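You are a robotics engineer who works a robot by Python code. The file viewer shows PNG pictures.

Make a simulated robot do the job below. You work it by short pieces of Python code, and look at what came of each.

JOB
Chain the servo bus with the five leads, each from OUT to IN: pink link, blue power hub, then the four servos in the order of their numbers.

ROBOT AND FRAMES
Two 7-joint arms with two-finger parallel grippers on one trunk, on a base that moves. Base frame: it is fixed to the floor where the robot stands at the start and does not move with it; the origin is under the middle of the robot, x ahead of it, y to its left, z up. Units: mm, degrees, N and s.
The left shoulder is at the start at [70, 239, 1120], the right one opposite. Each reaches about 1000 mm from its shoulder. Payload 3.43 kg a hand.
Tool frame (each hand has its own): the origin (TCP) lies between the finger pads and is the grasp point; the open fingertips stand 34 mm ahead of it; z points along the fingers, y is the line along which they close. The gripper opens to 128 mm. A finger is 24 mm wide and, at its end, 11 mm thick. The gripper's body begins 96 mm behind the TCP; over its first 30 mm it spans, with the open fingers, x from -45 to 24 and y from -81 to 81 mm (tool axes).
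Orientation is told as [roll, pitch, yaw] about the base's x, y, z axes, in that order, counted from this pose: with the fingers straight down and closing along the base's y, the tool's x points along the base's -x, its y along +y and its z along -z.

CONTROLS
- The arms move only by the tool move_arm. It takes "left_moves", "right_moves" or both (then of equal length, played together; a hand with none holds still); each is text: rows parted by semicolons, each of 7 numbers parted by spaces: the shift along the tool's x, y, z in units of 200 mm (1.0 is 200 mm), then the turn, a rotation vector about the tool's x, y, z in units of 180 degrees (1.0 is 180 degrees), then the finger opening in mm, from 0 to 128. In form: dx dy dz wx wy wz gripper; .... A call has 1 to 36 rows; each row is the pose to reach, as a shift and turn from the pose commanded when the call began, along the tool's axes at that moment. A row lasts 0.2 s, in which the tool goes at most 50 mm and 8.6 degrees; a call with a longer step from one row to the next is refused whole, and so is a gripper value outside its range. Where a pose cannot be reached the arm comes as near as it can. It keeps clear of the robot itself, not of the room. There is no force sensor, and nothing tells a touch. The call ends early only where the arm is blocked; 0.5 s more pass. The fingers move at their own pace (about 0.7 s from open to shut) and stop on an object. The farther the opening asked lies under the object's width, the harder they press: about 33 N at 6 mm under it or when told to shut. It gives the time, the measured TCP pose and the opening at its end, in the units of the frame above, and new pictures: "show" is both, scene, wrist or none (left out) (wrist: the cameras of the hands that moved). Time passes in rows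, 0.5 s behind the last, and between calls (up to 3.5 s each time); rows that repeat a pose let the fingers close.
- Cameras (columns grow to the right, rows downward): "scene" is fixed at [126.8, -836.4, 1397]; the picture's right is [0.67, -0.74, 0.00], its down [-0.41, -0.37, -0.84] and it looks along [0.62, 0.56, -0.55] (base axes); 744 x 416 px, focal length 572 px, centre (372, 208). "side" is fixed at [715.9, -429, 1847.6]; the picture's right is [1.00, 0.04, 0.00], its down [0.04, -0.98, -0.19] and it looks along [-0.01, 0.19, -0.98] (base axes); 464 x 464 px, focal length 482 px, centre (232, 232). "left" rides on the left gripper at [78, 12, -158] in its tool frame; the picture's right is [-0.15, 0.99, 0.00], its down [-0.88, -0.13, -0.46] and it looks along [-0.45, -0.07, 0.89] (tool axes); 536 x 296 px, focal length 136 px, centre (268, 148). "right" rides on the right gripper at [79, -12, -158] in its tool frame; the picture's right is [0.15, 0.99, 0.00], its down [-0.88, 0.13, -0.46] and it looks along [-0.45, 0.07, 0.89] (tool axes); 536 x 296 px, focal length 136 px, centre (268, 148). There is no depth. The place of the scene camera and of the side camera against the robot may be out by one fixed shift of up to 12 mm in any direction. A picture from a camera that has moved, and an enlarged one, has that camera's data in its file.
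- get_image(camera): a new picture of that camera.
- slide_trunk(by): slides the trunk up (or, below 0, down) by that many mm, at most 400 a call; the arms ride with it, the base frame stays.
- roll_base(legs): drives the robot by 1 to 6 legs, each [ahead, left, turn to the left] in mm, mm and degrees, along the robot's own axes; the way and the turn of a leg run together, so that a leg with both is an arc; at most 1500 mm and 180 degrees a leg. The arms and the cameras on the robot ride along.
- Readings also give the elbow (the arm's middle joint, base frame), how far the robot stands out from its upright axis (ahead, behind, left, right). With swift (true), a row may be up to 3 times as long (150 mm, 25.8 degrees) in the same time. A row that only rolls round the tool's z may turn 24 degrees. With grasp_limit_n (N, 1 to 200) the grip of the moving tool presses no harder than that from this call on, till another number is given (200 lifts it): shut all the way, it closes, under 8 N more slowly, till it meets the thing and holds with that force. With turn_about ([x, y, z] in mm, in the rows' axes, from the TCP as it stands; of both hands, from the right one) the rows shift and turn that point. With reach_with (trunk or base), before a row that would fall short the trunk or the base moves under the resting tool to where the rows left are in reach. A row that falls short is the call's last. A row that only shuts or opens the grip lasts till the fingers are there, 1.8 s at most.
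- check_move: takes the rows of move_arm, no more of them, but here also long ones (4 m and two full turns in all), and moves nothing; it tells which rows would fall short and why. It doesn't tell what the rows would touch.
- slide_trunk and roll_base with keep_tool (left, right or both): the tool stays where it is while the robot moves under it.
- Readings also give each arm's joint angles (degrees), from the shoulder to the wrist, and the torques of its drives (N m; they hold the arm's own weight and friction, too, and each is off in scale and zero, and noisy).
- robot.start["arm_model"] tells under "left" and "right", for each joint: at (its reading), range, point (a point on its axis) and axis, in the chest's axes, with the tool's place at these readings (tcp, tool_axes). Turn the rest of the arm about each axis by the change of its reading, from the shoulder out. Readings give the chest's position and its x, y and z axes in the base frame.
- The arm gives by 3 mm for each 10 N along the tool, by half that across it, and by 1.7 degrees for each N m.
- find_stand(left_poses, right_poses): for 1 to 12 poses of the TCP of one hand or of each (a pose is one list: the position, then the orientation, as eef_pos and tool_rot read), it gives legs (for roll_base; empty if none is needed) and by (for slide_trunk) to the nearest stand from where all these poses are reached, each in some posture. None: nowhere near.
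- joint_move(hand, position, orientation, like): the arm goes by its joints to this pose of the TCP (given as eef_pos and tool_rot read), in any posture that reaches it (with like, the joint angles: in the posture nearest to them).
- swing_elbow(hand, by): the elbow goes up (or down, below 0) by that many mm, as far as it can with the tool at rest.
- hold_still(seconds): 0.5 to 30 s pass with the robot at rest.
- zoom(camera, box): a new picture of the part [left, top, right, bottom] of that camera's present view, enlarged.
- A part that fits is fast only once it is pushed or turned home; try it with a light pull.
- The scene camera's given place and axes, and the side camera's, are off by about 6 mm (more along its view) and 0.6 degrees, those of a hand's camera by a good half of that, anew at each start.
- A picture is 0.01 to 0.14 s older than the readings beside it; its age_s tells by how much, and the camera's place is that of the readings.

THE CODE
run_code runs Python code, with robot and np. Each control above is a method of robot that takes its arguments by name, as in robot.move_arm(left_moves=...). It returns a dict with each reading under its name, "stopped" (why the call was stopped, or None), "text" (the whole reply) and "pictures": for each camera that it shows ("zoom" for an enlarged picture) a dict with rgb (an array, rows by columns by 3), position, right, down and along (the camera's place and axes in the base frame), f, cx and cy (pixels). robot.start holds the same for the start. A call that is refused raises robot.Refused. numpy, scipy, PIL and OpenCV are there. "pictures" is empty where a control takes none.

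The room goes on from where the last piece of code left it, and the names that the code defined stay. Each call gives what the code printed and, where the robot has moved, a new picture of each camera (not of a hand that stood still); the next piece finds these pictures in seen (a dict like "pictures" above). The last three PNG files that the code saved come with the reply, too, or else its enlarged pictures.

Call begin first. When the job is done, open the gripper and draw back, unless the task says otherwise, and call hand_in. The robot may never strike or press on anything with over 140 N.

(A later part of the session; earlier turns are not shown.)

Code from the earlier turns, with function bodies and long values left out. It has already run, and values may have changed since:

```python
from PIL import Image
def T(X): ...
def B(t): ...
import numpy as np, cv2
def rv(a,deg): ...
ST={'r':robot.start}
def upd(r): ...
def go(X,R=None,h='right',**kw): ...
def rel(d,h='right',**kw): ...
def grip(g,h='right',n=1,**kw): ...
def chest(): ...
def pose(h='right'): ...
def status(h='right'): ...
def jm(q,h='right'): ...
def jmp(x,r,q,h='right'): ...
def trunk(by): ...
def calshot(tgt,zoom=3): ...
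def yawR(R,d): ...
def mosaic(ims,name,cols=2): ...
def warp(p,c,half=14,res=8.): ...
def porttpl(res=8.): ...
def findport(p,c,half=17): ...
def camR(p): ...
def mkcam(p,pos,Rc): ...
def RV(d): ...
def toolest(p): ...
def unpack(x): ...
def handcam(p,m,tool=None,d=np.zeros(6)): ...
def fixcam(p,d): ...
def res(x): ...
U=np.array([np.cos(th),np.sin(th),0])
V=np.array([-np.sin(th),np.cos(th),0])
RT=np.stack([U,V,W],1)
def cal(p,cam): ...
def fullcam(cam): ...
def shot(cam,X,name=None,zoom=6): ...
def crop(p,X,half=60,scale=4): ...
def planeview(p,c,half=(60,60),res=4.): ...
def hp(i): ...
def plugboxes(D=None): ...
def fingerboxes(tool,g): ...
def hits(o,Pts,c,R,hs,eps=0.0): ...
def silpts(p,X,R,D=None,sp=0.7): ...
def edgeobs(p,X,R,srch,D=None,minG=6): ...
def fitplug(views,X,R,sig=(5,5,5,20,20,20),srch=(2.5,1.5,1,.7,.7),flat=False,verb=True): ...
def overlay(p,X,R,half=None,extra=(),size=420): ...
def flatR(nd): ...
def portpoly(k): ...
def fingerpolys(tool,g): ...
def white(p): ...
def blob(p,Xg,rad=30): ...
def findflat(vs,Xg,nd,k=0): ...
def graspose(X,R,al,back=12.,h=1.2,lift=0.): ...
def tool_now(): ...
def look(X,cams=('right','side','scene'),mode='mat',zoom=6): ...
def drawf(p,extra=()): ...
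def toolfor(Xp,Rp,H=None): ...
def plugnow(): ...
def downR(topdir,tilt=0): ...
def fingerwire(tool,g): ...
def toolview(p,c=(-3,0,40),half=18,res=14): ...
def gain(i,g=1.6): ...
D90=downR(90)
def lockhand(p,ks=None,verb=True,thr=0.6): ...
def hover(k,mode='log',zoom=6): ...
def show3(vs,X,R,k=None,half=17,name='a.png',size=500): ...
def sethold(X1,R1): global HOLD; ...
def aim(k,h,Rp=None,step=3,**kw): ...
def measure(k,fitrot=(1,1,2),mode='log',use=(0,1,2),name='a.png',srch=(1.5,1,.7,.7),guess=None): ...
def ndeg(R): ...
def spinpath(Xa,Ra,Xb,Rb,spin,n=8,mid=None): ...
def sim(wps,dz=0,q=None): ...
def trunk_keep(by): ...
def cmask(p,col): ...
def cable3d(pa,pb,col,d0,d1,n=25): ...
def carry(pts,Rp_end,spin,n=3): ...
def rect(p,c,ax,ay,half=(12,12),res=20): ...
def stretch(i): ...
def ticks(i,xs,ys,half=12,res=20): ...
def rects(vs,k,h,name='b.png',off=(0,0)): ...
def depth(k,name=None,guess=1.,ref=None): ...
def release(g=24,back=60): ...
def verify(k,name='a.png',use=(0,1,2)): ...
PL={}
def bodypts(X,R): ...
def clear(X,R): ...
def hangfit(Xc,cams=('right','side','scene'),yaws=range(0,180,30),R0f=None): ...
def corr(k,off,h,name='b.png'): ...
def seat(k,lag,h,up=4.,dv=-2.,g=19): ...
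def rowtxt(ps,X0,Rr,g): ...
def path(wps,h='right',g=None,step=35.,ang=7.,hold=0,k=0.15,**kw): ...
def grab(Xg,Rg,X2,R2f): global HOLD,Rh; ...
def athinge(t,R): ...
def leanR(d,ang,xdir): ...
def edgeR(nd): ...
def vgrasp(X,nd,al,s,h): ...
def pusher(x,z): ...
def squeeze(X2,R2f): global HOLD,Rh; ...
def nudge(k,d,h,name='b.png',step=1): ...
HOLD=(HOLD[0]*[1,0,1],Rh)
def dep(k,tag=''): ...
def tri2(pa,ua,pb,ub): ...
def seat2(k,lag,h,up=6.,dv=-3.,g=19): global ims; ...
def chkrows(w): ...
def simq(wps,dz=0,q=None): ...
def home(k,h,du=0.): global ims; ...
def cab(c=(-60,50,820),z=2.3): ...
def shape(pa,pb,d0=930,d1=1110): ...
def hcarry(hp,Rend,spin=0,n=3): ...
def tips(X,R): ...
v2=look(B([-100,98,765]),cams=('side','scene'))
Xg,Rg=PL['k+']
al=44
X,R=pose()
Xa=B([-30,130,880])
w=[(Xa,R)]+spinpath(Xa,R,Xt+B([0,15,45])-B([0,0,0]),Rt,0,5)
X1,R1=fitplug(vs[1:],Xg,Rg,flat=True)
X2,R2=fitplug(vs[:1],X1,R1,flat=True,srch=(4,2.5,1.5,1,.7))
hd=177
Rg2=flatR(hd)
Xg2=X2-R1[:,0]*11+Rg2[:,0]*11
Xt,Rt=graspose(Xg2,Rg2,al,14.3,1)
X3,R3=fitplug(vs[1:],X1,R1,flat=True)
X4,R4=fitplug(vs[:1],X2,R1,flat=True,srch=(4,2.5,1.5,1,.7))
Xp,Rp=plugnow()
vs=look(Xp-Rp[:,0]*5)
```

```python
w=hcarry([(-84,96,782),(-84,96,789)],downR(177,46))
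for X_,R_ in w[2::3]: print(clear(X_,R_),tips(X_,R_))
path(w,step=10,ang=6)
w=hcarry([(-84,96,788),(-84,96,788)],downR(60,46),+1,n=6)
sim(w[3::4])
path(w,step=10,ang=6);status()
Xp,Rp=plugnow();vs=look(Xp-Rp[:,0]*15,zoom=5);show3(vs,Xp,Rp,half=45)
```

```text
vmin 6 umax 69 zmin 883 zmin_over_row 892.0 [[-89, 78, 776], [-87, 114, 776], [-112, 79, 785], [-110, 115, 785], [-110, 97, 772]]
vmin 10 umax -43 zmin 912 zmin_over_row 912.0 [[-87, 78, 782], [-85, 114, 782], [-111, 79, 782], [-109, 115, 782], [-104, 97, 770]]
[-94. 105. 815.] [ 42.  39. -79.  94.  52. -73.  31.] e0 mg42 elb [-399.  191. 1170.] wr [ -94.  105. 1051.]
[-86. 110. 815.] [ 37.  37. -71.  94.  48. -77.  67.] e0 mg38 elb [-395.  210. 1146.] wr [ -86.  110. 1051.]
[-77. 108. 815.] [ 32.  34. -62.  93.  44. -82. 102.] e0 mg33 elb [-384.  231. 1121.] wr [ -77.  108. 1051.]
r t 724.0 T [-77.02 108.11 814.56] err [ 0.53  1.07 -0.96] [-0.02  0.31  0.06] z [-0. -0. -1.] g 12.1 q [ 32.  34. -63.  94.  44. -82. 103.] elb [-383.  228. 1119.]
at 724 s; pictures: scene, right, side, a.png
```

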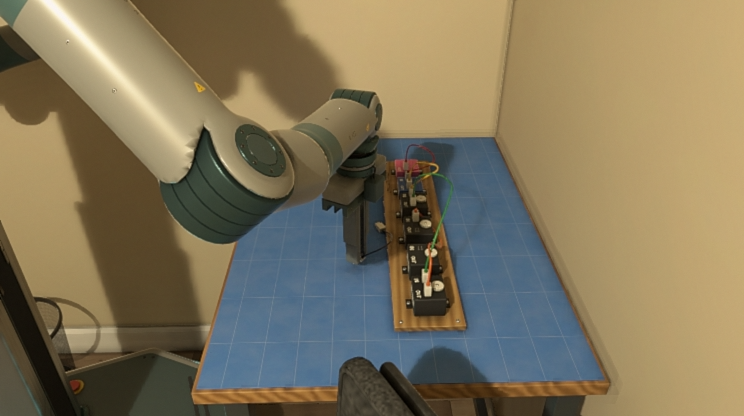

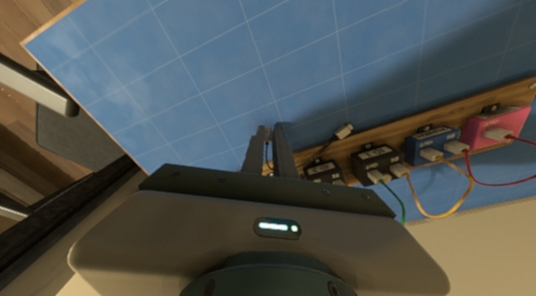

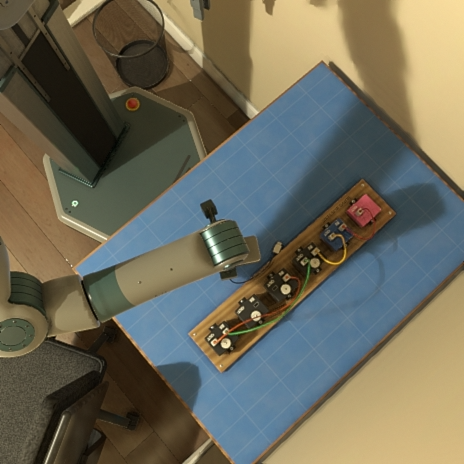

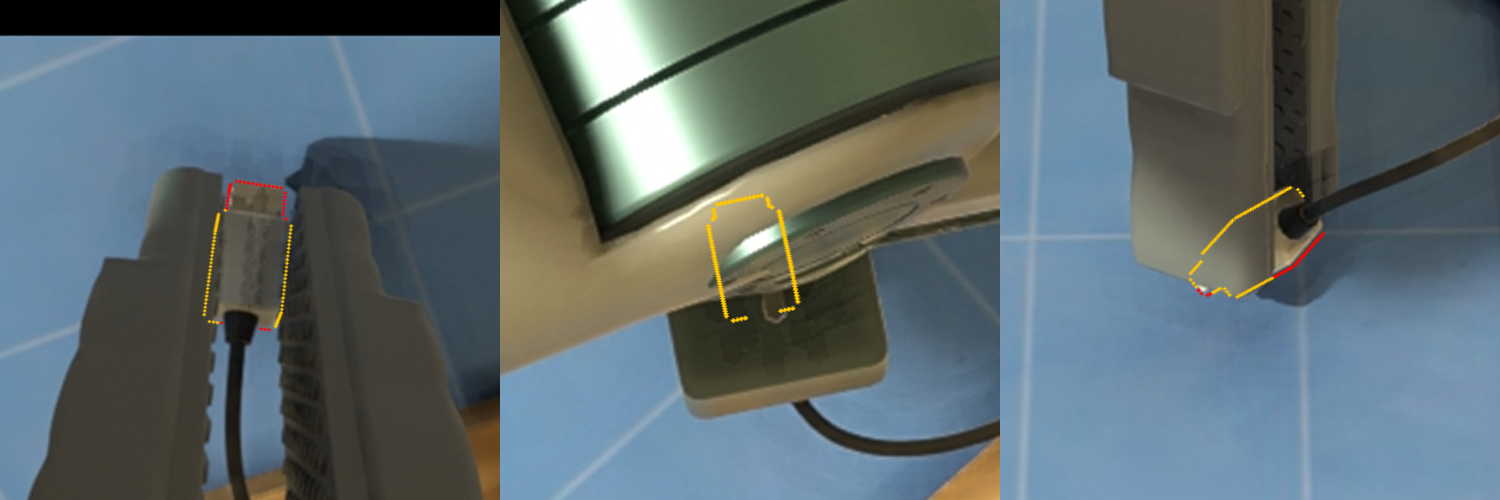

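```python
pa,pb,pr=cab((-20,60,780),4)
vs=look(B([35,65,768]),zoom=6);mosaic([p['rgb'] for p in vs],'a.png',3)
try:
    r=findflat(vs[1:],[42,68],20);print(ndeg(r[1]))
except Exception as e: print(e)
```

```text
plug [ 43.7   65.54 764.6 ] n [ 0.91  0.42 -0.  ] w [-0.42  0.91  0.01]  side:102/0.22/-0.17 scene:89/0.11/-0.04
24.85908936892121
at 724 s; pictures: b.png
```

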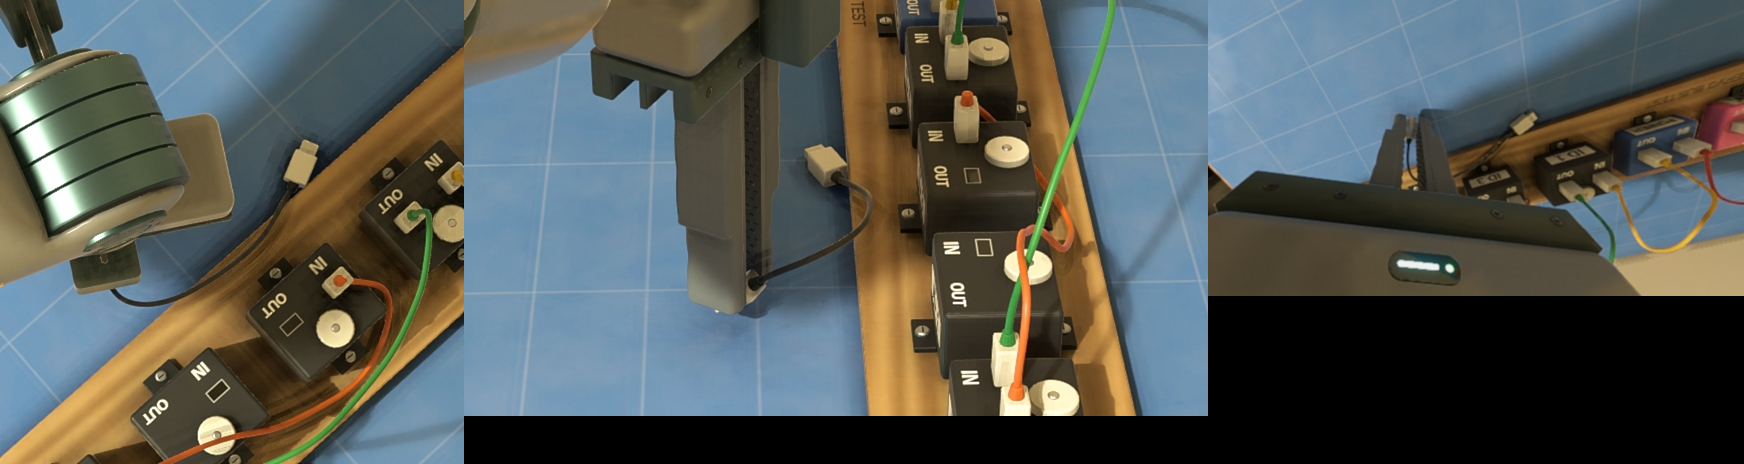

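```python
def tiltR(phi,t=0): return rv(V,-phi)@downR(90,t)
print((RT.T@tiltR(50)).round(2))
w1=hcarry([(-60,120,800),(-20,140,835),(20,140,885),(40,135,935)],downR(90,40))
q=sim(w1[2::3])
th=HOLD[0]-21*HOLD[1][:,0]
for ph,t in ((30,25),(55,5),(30,0),(0,0)):
    Re=tiltR(ph,t)@HOLD[1].T;Xe=B([40,135,935])-Re@th;q=sim([(Xe,Re)],0,q);print('   ',clear(Xe,Re))
Re=D90@HOLD[1].T;q=sim([(B([-32,0,935])-Re@th,Re)],0,q)
```

```text
[[ 0.77 -0.64  0.  ]
 [-0.   -0.    1.  ]
 [-0.64 -0.77 -0.  ]]
[-55. 133. 826.] [ 33.  33. -65.  97.  42. -84. 101.] e0 mg31 elb [-375.  230. 1119.] wr [ -54.  140. 1062.]
[-16. 155. 861.] [ 36.  30. -68. 103.  41. -90. 100.] e0 mg25 elb [-350.  218. 1122.] wr [ -16.  167. 1097.]
[ 22. 156. 911.] [ 41.  27. -70. 105.  43. -95.  98.] e0 mg20 elb [-316.  194. 1138.] wr [  22.  174. 1146.]
[ 40. 151. 960.] [ 47.  26. -72. 109.  47. -99.  95.] e0 mg16 elb [-297.  168. 1166.] wr [  40.  176. 1195.]
[ 30. 157. 952.] [ 30.  39. -68. 123.  18. -70. 103.] e0 mg21 elb [-418.  239. 1130.] wr [ -80.  242. 1143.]
    vmin 147 umax 64 zmin 980 zmin_over_row None
[ 31. 163. 941.] [  4.  34. -55. 119. -28. -46. 124.] e0 mg25 elb [-447.  380. 1061.] wr [-115.  318. 1044.]
    vmin 190 umax 34 zmin 903 zmin_over_row None
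[ 36. 164. 943.] [ 11.  27. -60. 121. -23. -77. 102.] e0 mg23 elb [-381.  356. 1044.] wr [ -46.  334. 1084.]
    vmin 200 umax 85 zmin 942 zmin_over_row None
[ 40. 164. 944.] [  19.   16.  -64.  115.  -22. -104.   79.] e0 mg11 elb [-290.  333. 1036.] wr [  40.  334. 1108.]
    vmin 200 umax 126 zmin 972 zmin_over_row None
[-32.  29. 944.] [ 23.  27. -53. 110. -10. -89.  75.] e0 mg26 elb [-358.  282. 1074.] wr [ -32.  199. 1108.]
at 724 s; pictures: none, as the robot has not moved
```

```python
path(w1,step=7,ang=4);status()
def hpose(h,Rp):
    th=HOLD[0]-21*HOLD[1][:,0];Re=Rp@HOLD[1].T;return B(h)-Re@th,Re
path([hpose([40,135,935],tiltR(30,25)),hpose([40,135,935],tiltR(55,0))],step=10,ang=3);status()
pa,pb,pr=cab((0,135,880),3)
```

```text
r t 731.1 T [ 39.77 151.58 960.18] err [-1.29  0.52  0.22] [-0.08 -0.    0.06] z [ 0.   -0.1  -0.99] g 12.1 q [  46.   25.  -70.  110.   46. -101.   94.] elb [-296.  174. 1156.]
r t 736.6 T [ 32.9  163.9  940.05] err [-0.04  0.58  0.45] [-0.06 -0.29 -0.07] z [ 0.57 -0.72 -0.4 ] g 12.1 q [  4.  32. -56. 118. -37. -50. 129.] elb [-434.  392. 1052.]
at 737 s; pictures: scene, right, side, b.png
```

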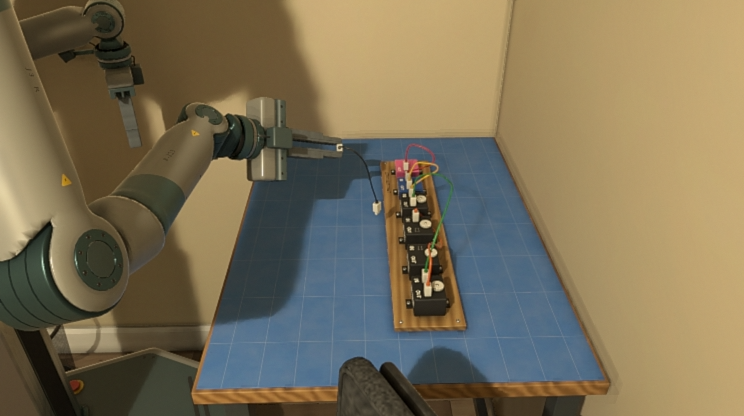

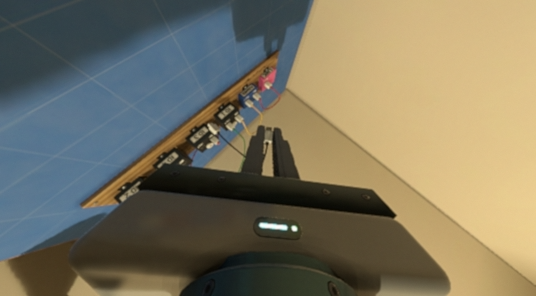

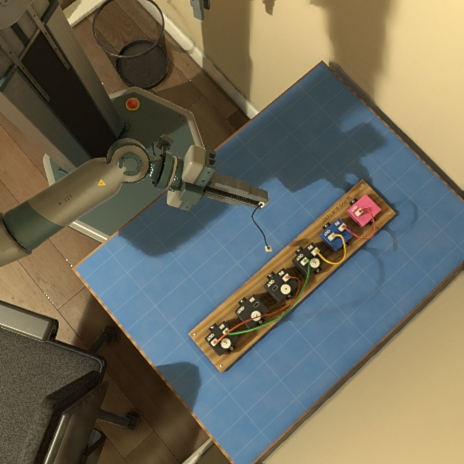

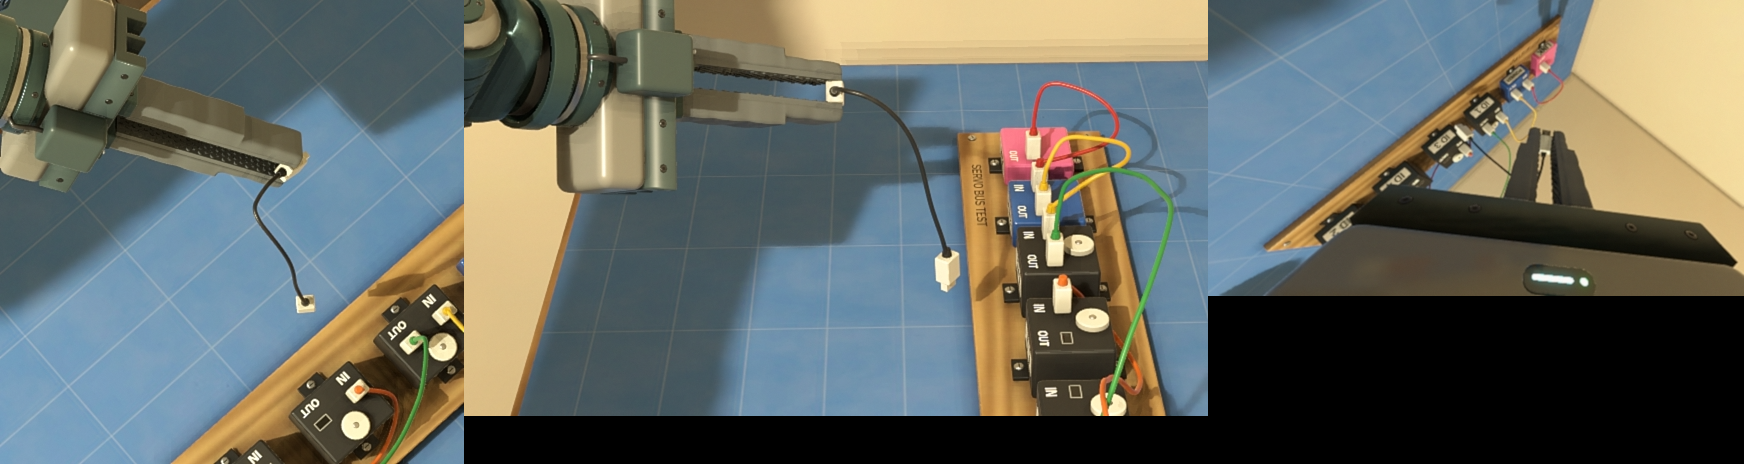

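```python
path([hpose([40,125,945],tiltR(30,-5)),hpose([40,115,950],tiltR(0,-12)),hpose([40,115,950],tiltR(0,0))],step=10,ang=3);status()
robot.hold_still(seconds=1.5)
pa,pb,pr=cab((0,100,880),3)
```

```text
r t 743.7 T [ 40.08 143.73 958.74] err [ 0.46 -0.35  0.46] [-0.17  0.18 -0.04] z [-0.   -0.72 -0.69] g 12.1 q [  20.   16.  -62.  116.  -21. -104.   77.] elb [-287.  324. 1039.]
at 745 s; pictures: scene, right, side, b.png
```

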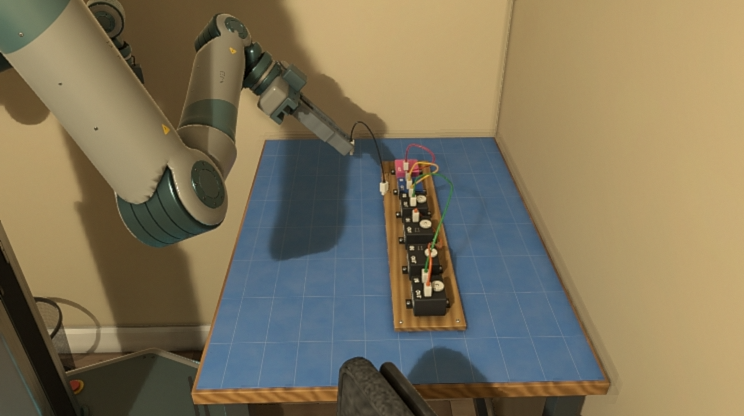

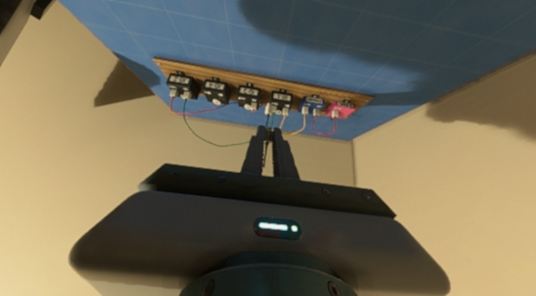

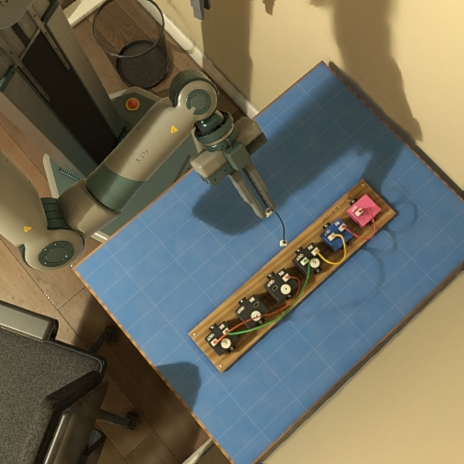

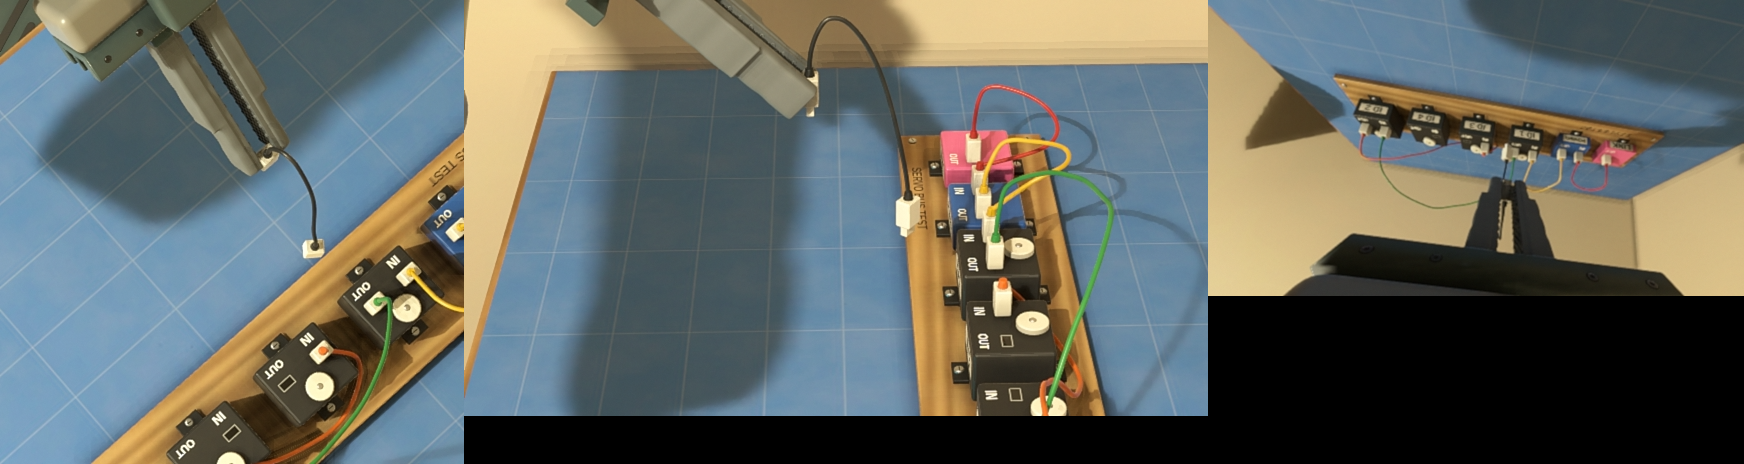

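```python
def hang(guess,cams=('side','scene')):
    """white blob of the free plug in both fixed cameras, then an edge fit"""
    Xc=B(guess)
    return hangfit(Xc,cams=cams)
Xh=tri2(pa,(313,248),pb,(906-464,213));print(Xh)
Xd,Rd=hang(Xh[0]);print('held front',T(plugnow()[0]))
```

```text
(array([ 39.,  57., 853.]), [0, 0])
[139, 138, 86, 72, 59, 39] [ 38.73  56.3  845.44] n [-0.02  0.   -1.  ] normal [ 0.59  0.81 -0.01] 53.78236745285953
held front [ 40.06 114.92 929.1 ]
at 745 s; pictures: a.png
```

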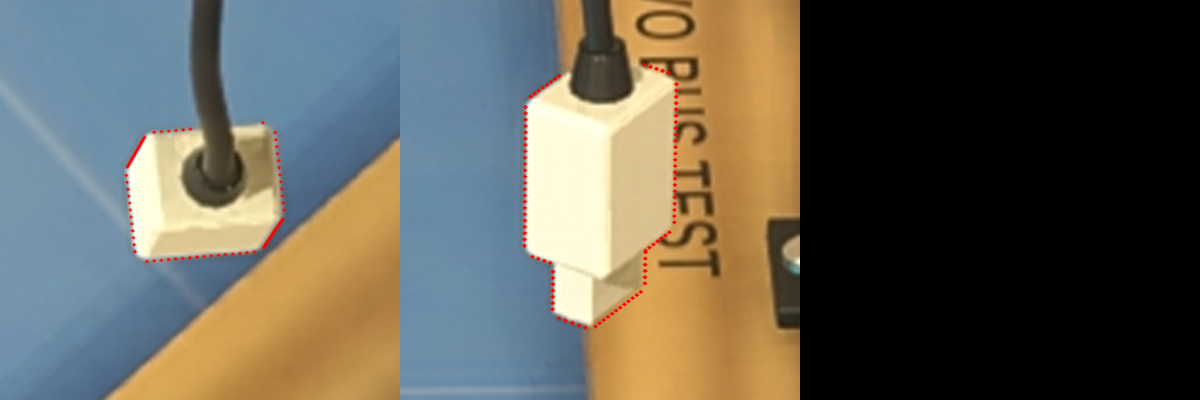

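```python
w=[hpose([0,120,945],tiltR(20)),hpose([-48,120,935],tiltR(45)),hpose([-48,115,910],tiltR(45))]
sim(w);print([clear(*x) for x in w])
path(w,step=10,ang=3);robot.hold_still(seconds=1);status()
pa,pb,pr=cab((-70,60,840),3.5)
```

```text
[ -3. 149. 953.] [  9.  27. -54. 124. -20. -83.  89.] e0 mg20 elb [-388.  365. 1042.] wr [ -59.  319. 1107.]
[-54. 149. 941.] [ -6.  37. -43. 124. -24. -49. 111.] e0 mg20 elb [-491.  425. 1074.] wr [-170.  319. 1057.]
[-54. 144. 916.] [ -7.  35. -41. 119. -26. -45. 111.] e0 mg25 elb [-483.  438. 1066.] wr [-170.  314. 1032.]
['vmin 185 umax 61 zmin 968 zmin_over_row None', 'vmin 185 umax -28 zmin 915 zmin_over_row None', 'vmin 180 umax -28 zmin 890 zmin_over_row None']
r t 749.8 T [-54.21 143.65 916.23] err [-0.5  -0.81  0.57] [ 0.08 -0.14  0.02] z [ 0.49 -0.72 -0.49] g 12.1 q [ -3.  39. -48. 120. -29. -48. 118.] elb [-496.  404. 1078.]
at 751 s; pictures: scene, right, side, b.png
```

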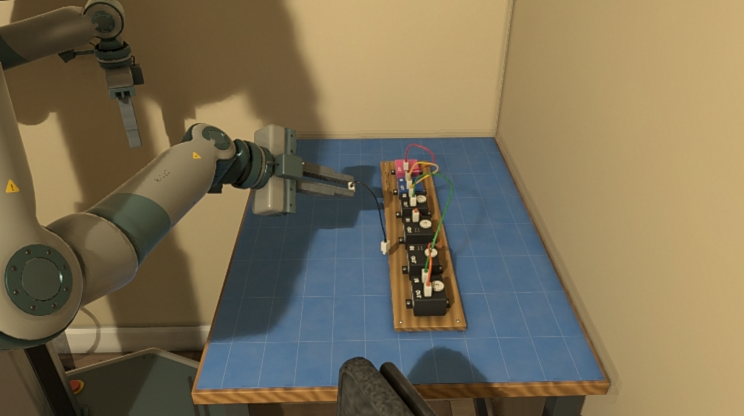

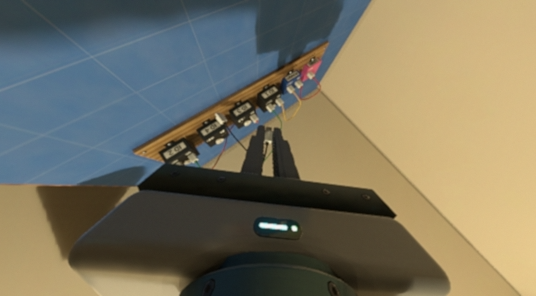

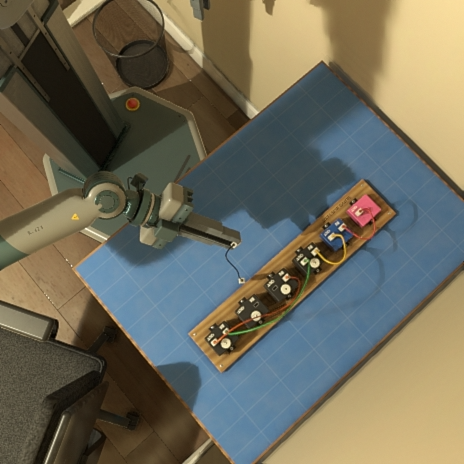

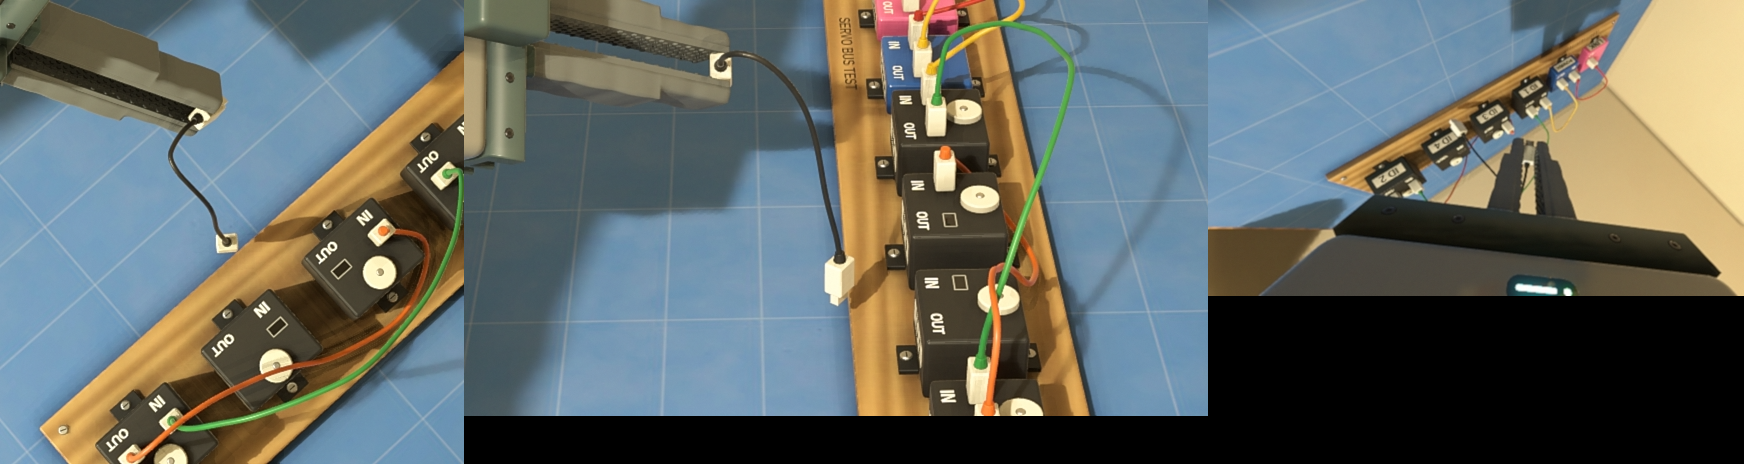

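```python
print(tri2(pa,(227,243),pb,(839-464,276)))
w=[hpose([-60,100,913],tiltR(45)),hpose([-60,75,913],tiltR(45)),hpose([-55,45,912],tiltR(40))]
path(w,step=6,ang=3);status()
pa,pb,pr=cab((-70,30,840),3.5)
```

```text
(array([-74.,  59., 802.]), [0, 0])
r t 754.3 T [-60.92  73.63 918.78] err [-1.97 -0.95  0.82] [ 0.3  -0.22 -0.14] z [ 0.45 -0.72 -0.53] g 12.1 q [  7.  41. -49. 115. -18. -49. 113.] elb [-484.  347. 1096.]
at 754 s; pictures: scene, right, side, b.png
```

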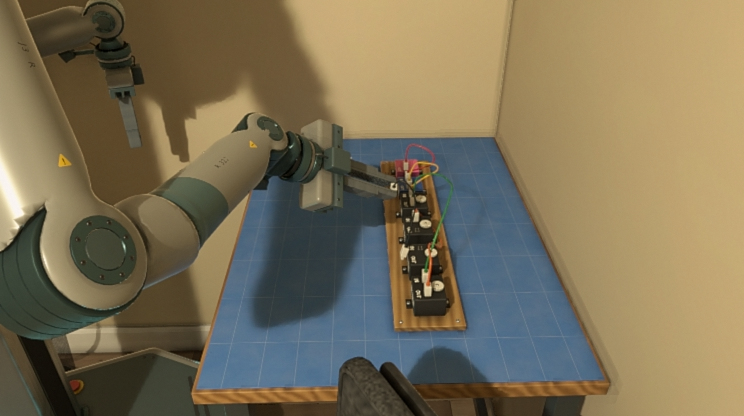

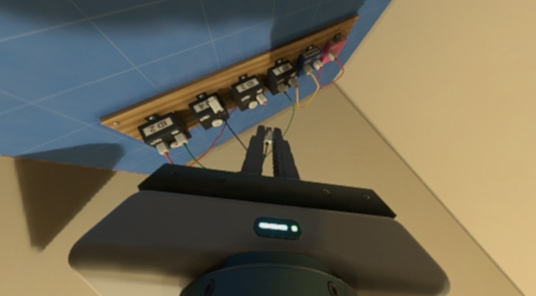

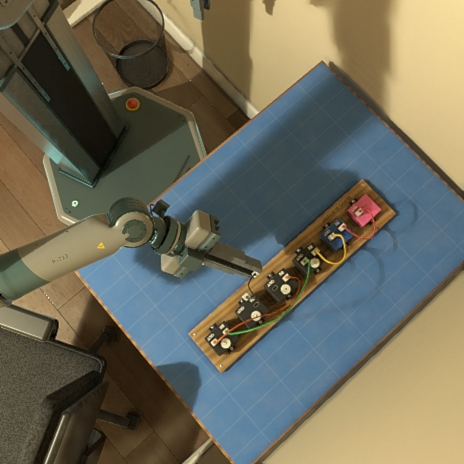

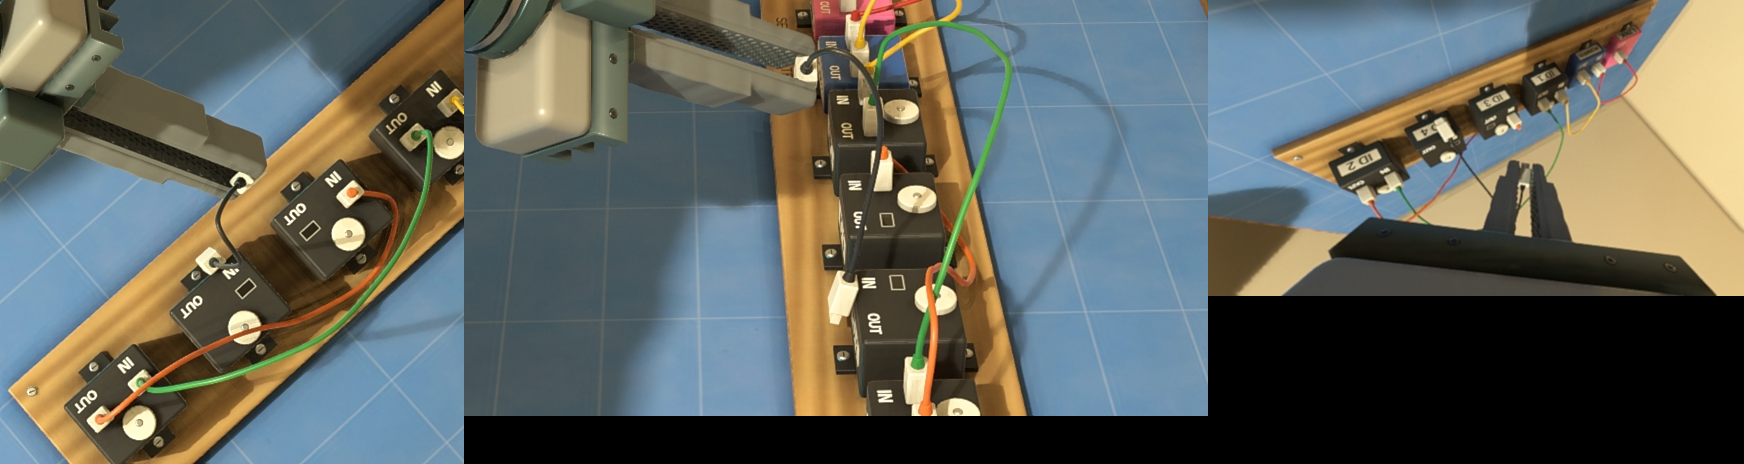

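```python
w=[hpose([-48,40,898],tiltR(32)),hpose([-40,28,887],tiltR(15))]
path(w,step=5,ang=3);status()
pa,pb,pr=cab((-70,20,840),3.5);im1=np.array(Image.open('b.png'))
w=[hpose([-35,10,878],tiltR(0))]
path(w,step=5,ang=3);status()
pa,pb,pr=cab((-70,20,840),3.5);im2=np.array(Image.open('b.png'));mosaic([im1,im2],'b.png',1)
```

```text
r t 756.7 T [-42.34  56.78 895.34] err [-0.55 -0.07 -0.14] [ 0.01 -0.01  0.15] z [ 0.18 -0.72 -0.67] g 12.1 q [ 18.  34. -57. 110. -12. -73.  94.] elb [-415.  302. 1081.]
r t 758.3 T [-34.88  38.63 886.59] err [ 0.69 -0.93 -0.39] [0.   0.   0.15] z [ 0.   -0.72 -0.69] g 12.1 q [ 24.  29. -61. 104. -11. -84.  84.] elb [-364.  279. 1077.]
at 758 s; pictures: scene, right, side, b.png
```

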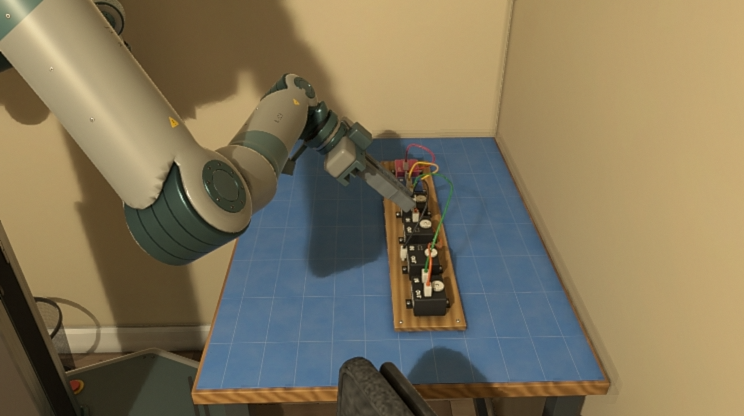

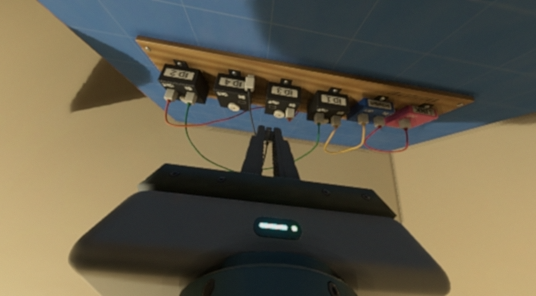

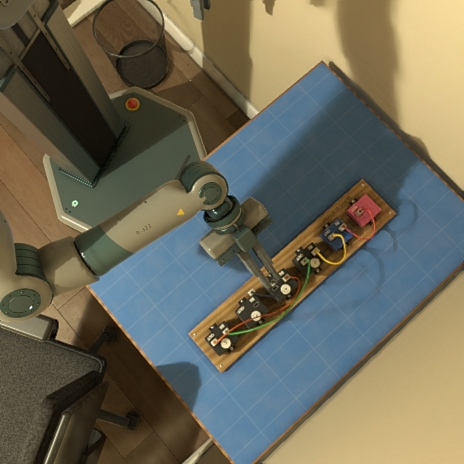

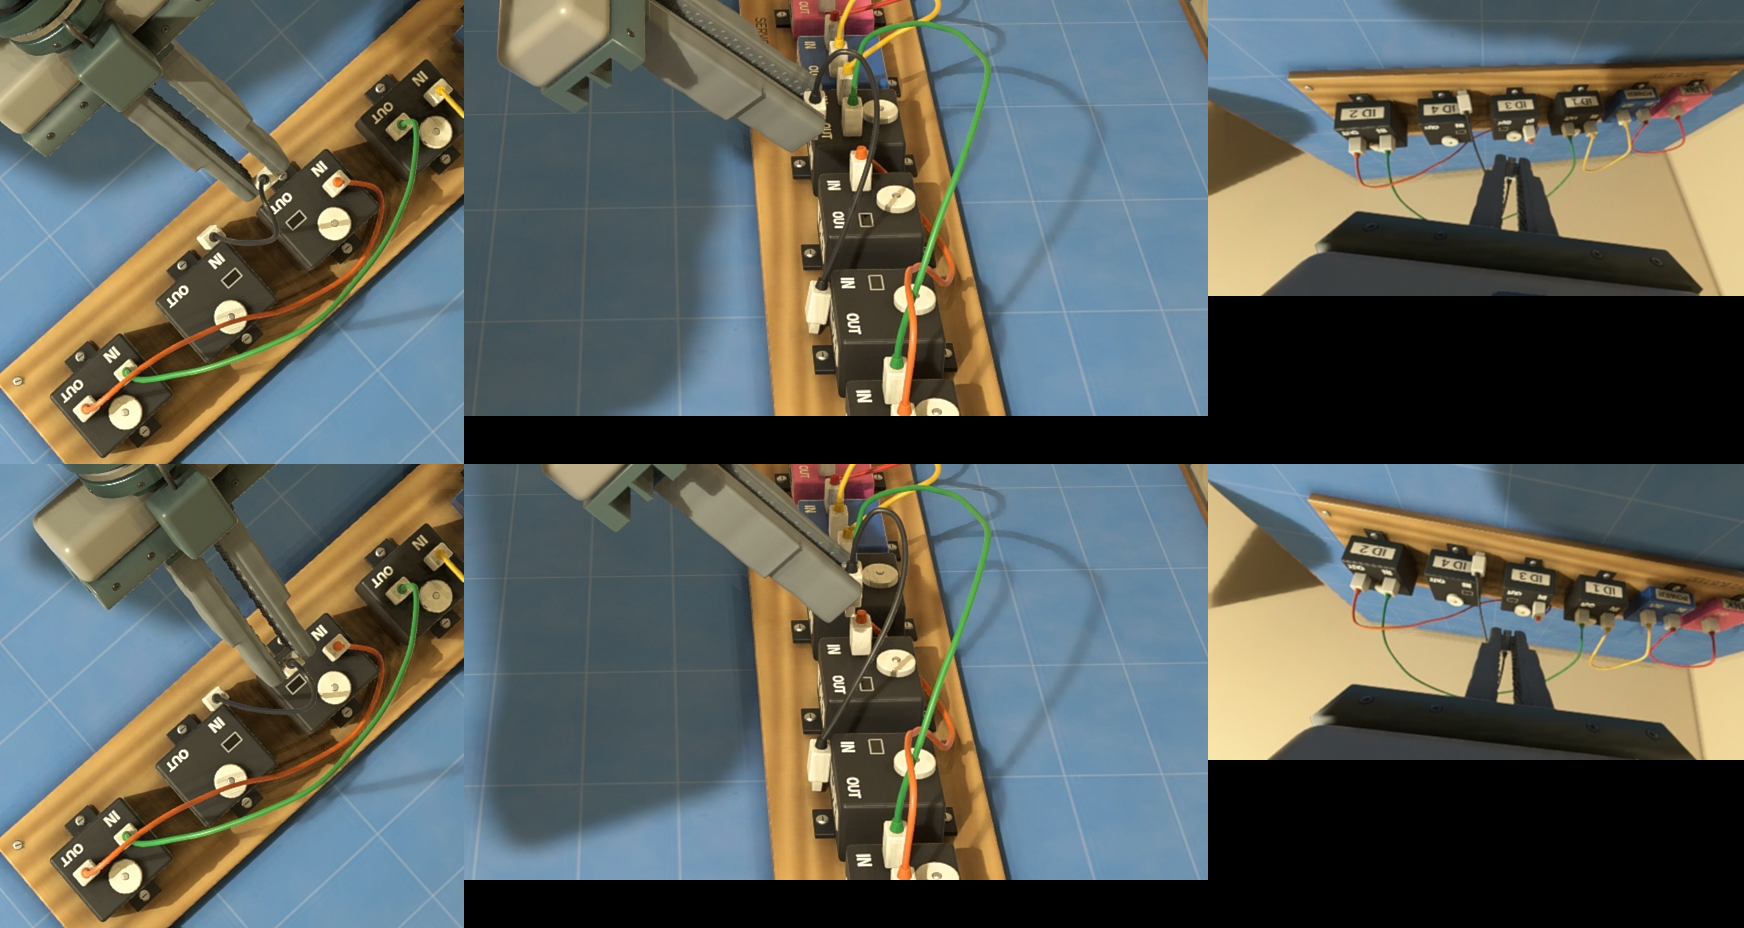

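```python
g=tri2(pa,(214,699-464),pb,(819-464,765-464));print(g)
def fit2(guess,R0=None,cams=('right','side','scene'),name='a.png',sig=(4,4,4,15,15,20)):
    Xc=B(guess);R0=D90 if R0 is None else R0
    vs=look(Xc-R0[:,0]*8,cams=cams,mode='log');X,R=fitplug(vs,Xc,R0,sig=sig,srch=(4,3,2,1.2,.7,.7));show3(vs,X,R,half=26,name=name)
    n=R[:,2]@RT;print('normal az',np.degrees(np.arctan2(n[1],n[0])).round(1));return X,R
Xd,Rd=fit2(g[0]+[0,1,-8])
```

```text
(array([-74.,  27., 787.]), [0, 0])
plug [-73.91  27.21 780.53] n [-0.02  0.06 -1.  ] w [-1.    0.01  0.02]  right:102/0.08/-0.07 side:95/0.07/-0.02 scene:105/0.05/0.04
normal az 89.3
at 758 s; pictures: a.png
```

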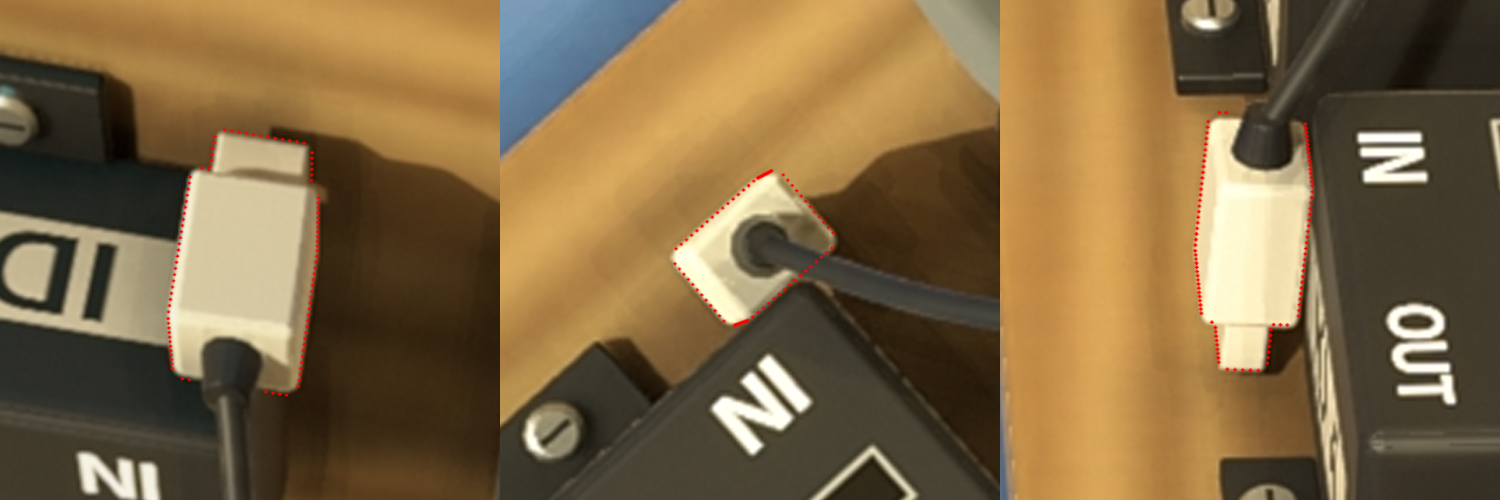

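```python
path([hpose([-42,10,864],D90)],step=3);status()
Xd,Rd=fit2(T(Xd)+[0,0,-3],Rd);im1=np.array(Image.open('a.png'))[:,:,:3]
path([hpose([-38,5,852],D90)],step=3);status()
Xd,Rd=fit2(T(Xd),Rd);im2=np.array(Image.open('a.png'))[:,:,:3];mosaic([im1,im2],'a.png',1)
pa,pb,pr=cab((-60,10,830),4)
```

```text
r t 759.9 T [-41.84  38.89 872.7 ] err [0.89 0.54 0.2 ] [0.   0.   0.15] z [ 0.   -0.72 -0.69] g 12.1 q [ 23.  29. -62. 102. -12. -82.  85.] elb [-374.  281. 1077.]
plug [-73.41  28.03 777.05] n [ 0.   -0.12 -0.99] w [-1.   -0.01  0.  ]  right:85/0.07/-0.01 side:86/0.06/0.06 scene:104/0.04/0.04
normal az 90.5
r t 761.2 T [-38.05  33.96 860.7 ] err [-0.31  0.94  0.2 ] [0.   0.   0.15] z [ 0.   -0.72 -0.69] g 12.1 q [ 23.  28. -62. 100. -12. -80.  86.] elb [-363.  279. 1076.]
plug [-73.86  29.43 777.16] n [ 0.06 -0.3  -0.95] w [-1.   -0.01 -0.06]  right:90/0.08/0.04 side:80/0.09/0.06 scene:94/0.05/0.00
normal az 89.6
at 762 s; pictures: scene, right, side, a.png, b.png
```

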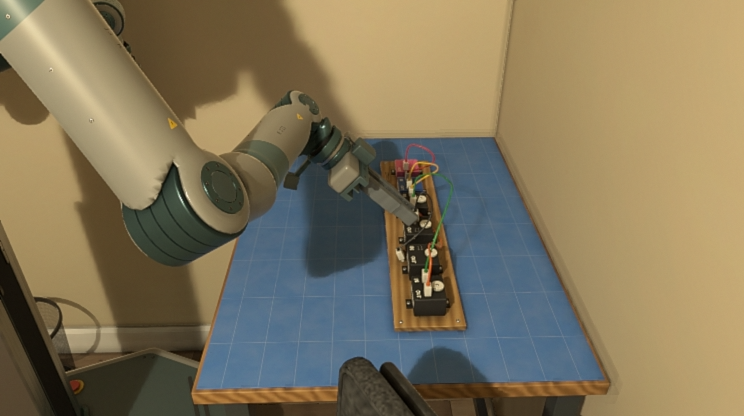

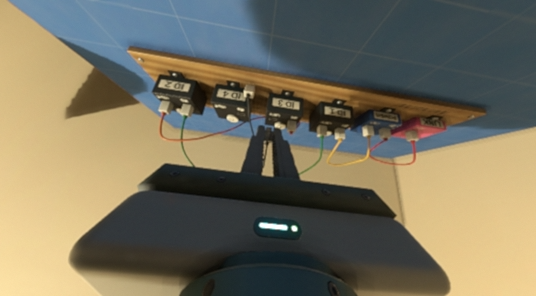

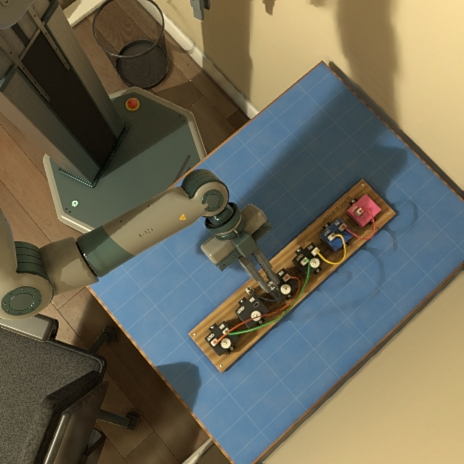

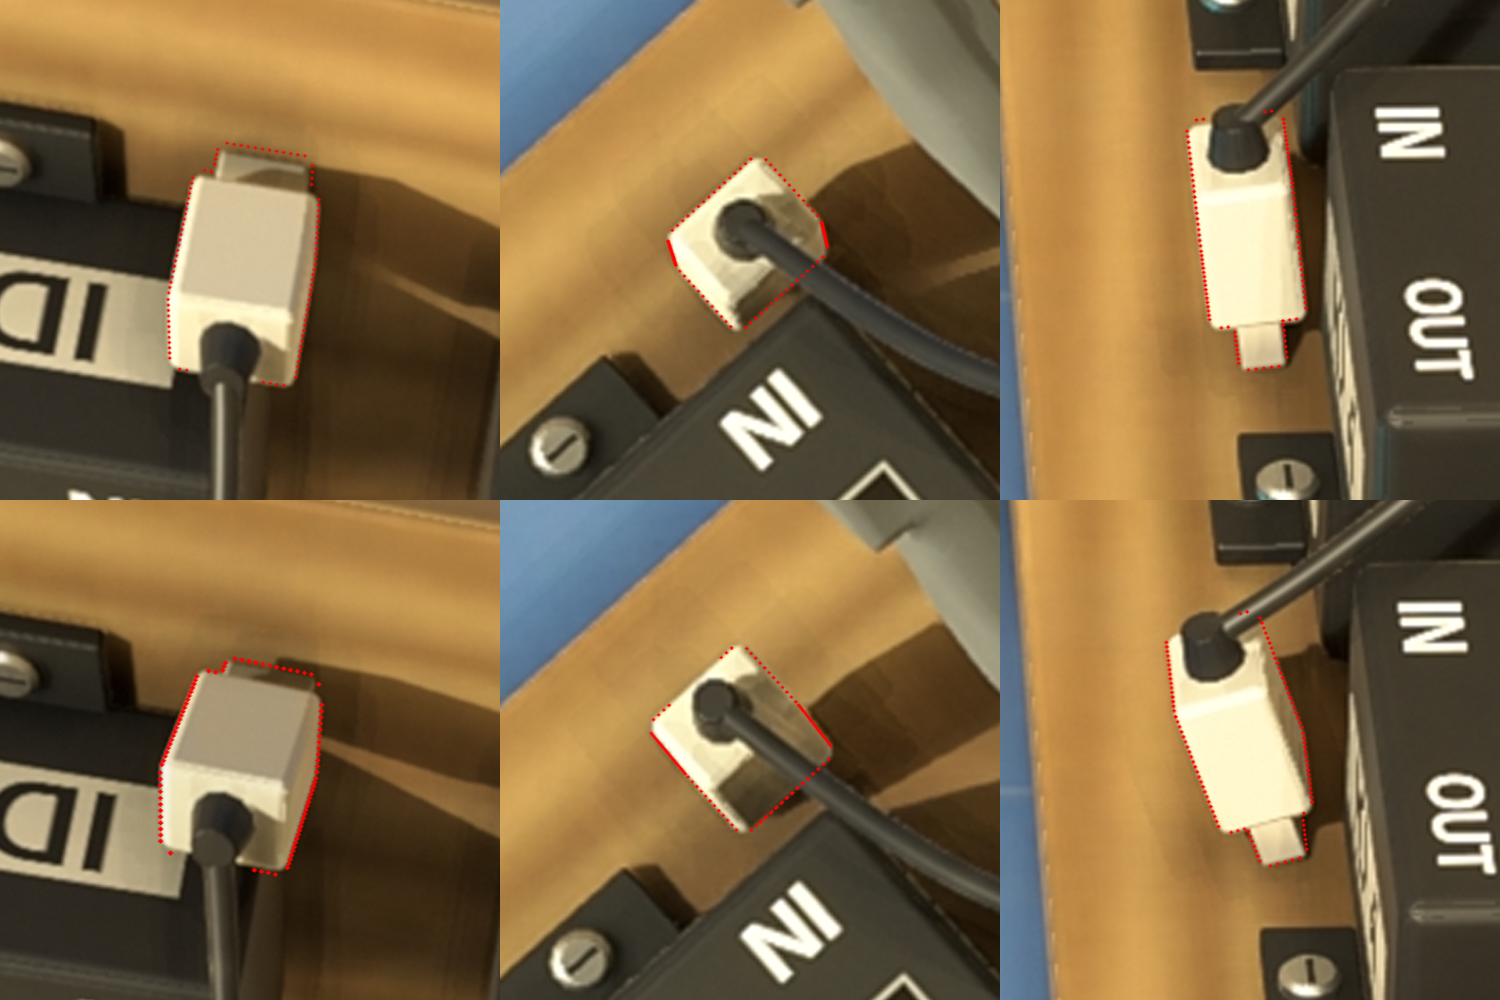

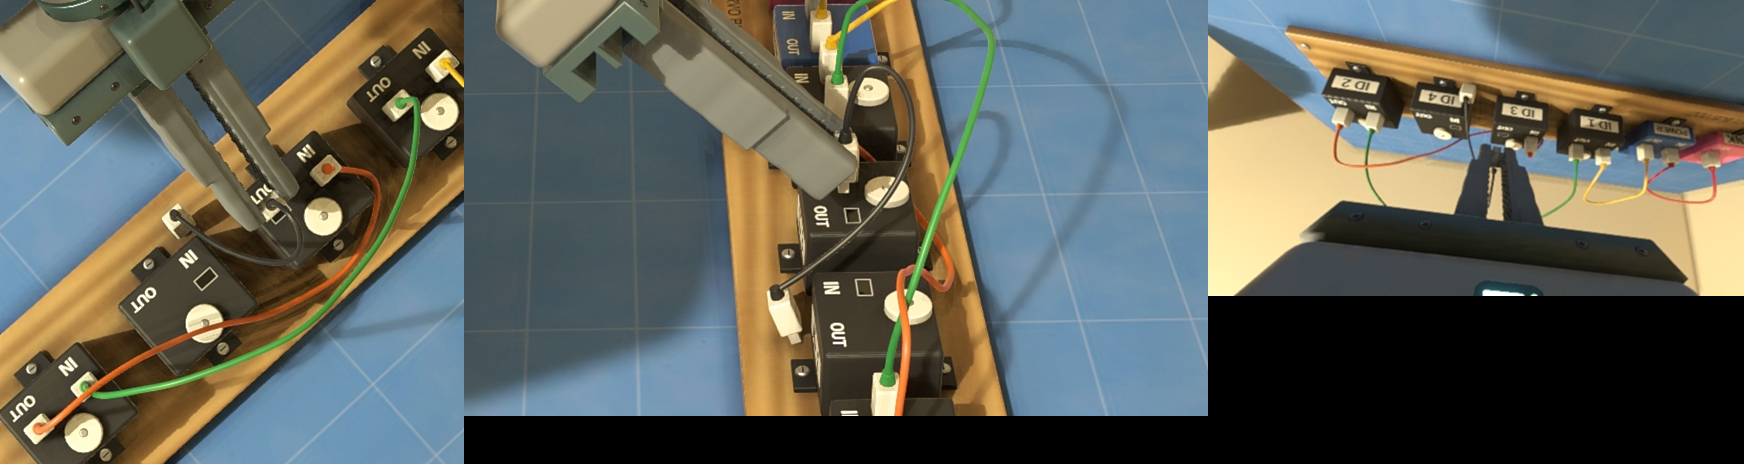

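```python
k='B_out'
aim(k,17,step=3);aim(k,12,step=2);status()
Xd,Rd=fit2(T(Xd)+[0,1,0],rv(U,-12)@Rd if (RT.T@(rv(U,-12)@Rd))[1,0]<(RT.T@Rd)[1,0] else rv(U,12)@Rd,name='c.png')
X1,R1=measure(k,fitrot=(1,1,3),srch=(2.5,1.5,1,.7,.7));rects(ST['vs'],k,12)
```

```text
r t 763.8 T [-31.98  28.79 847.37] err [ 0.29 -0.09 -0.97] [0.   0.   0.17] z [-0.   -0.72 -0.69] g 12.1 q [ 23.  27. -62.  96. -13. -78.  86.] elb [-355.  282. 1072.]
plug [-74.12  27.79 775.59] n [ 0.04 -0.74 -0.67] w [-1.   -0.05 -0.  ]  right:99/0.10/0.10 side:79/0.15/0.06 scene:92/0.11/0.10
normal az 93.0
lock [('C_in', 0.79), ('B_out', 0.62)] tool-cmd [0.89 0.41 0.16] res 0.153
plug [-30.82   0.77 818.19] n [ 0.01 -0.   -1.  ] w [-1.    0.01 -0.01]  right:27/0.13/0.07 side:53/0.09/-0.09 scene:46/0.10/0.02
cmd [ 0.  0. 12.] offset [ 1.16  0.77 12.48] tip [1.23 0.76 5.48] tq [14.99, 2.06, 4.67, 7.36, -0.8, 0.14, 0.14]
at 764 s; pictures: scene, right, side, c.png, a.png, b.png
```

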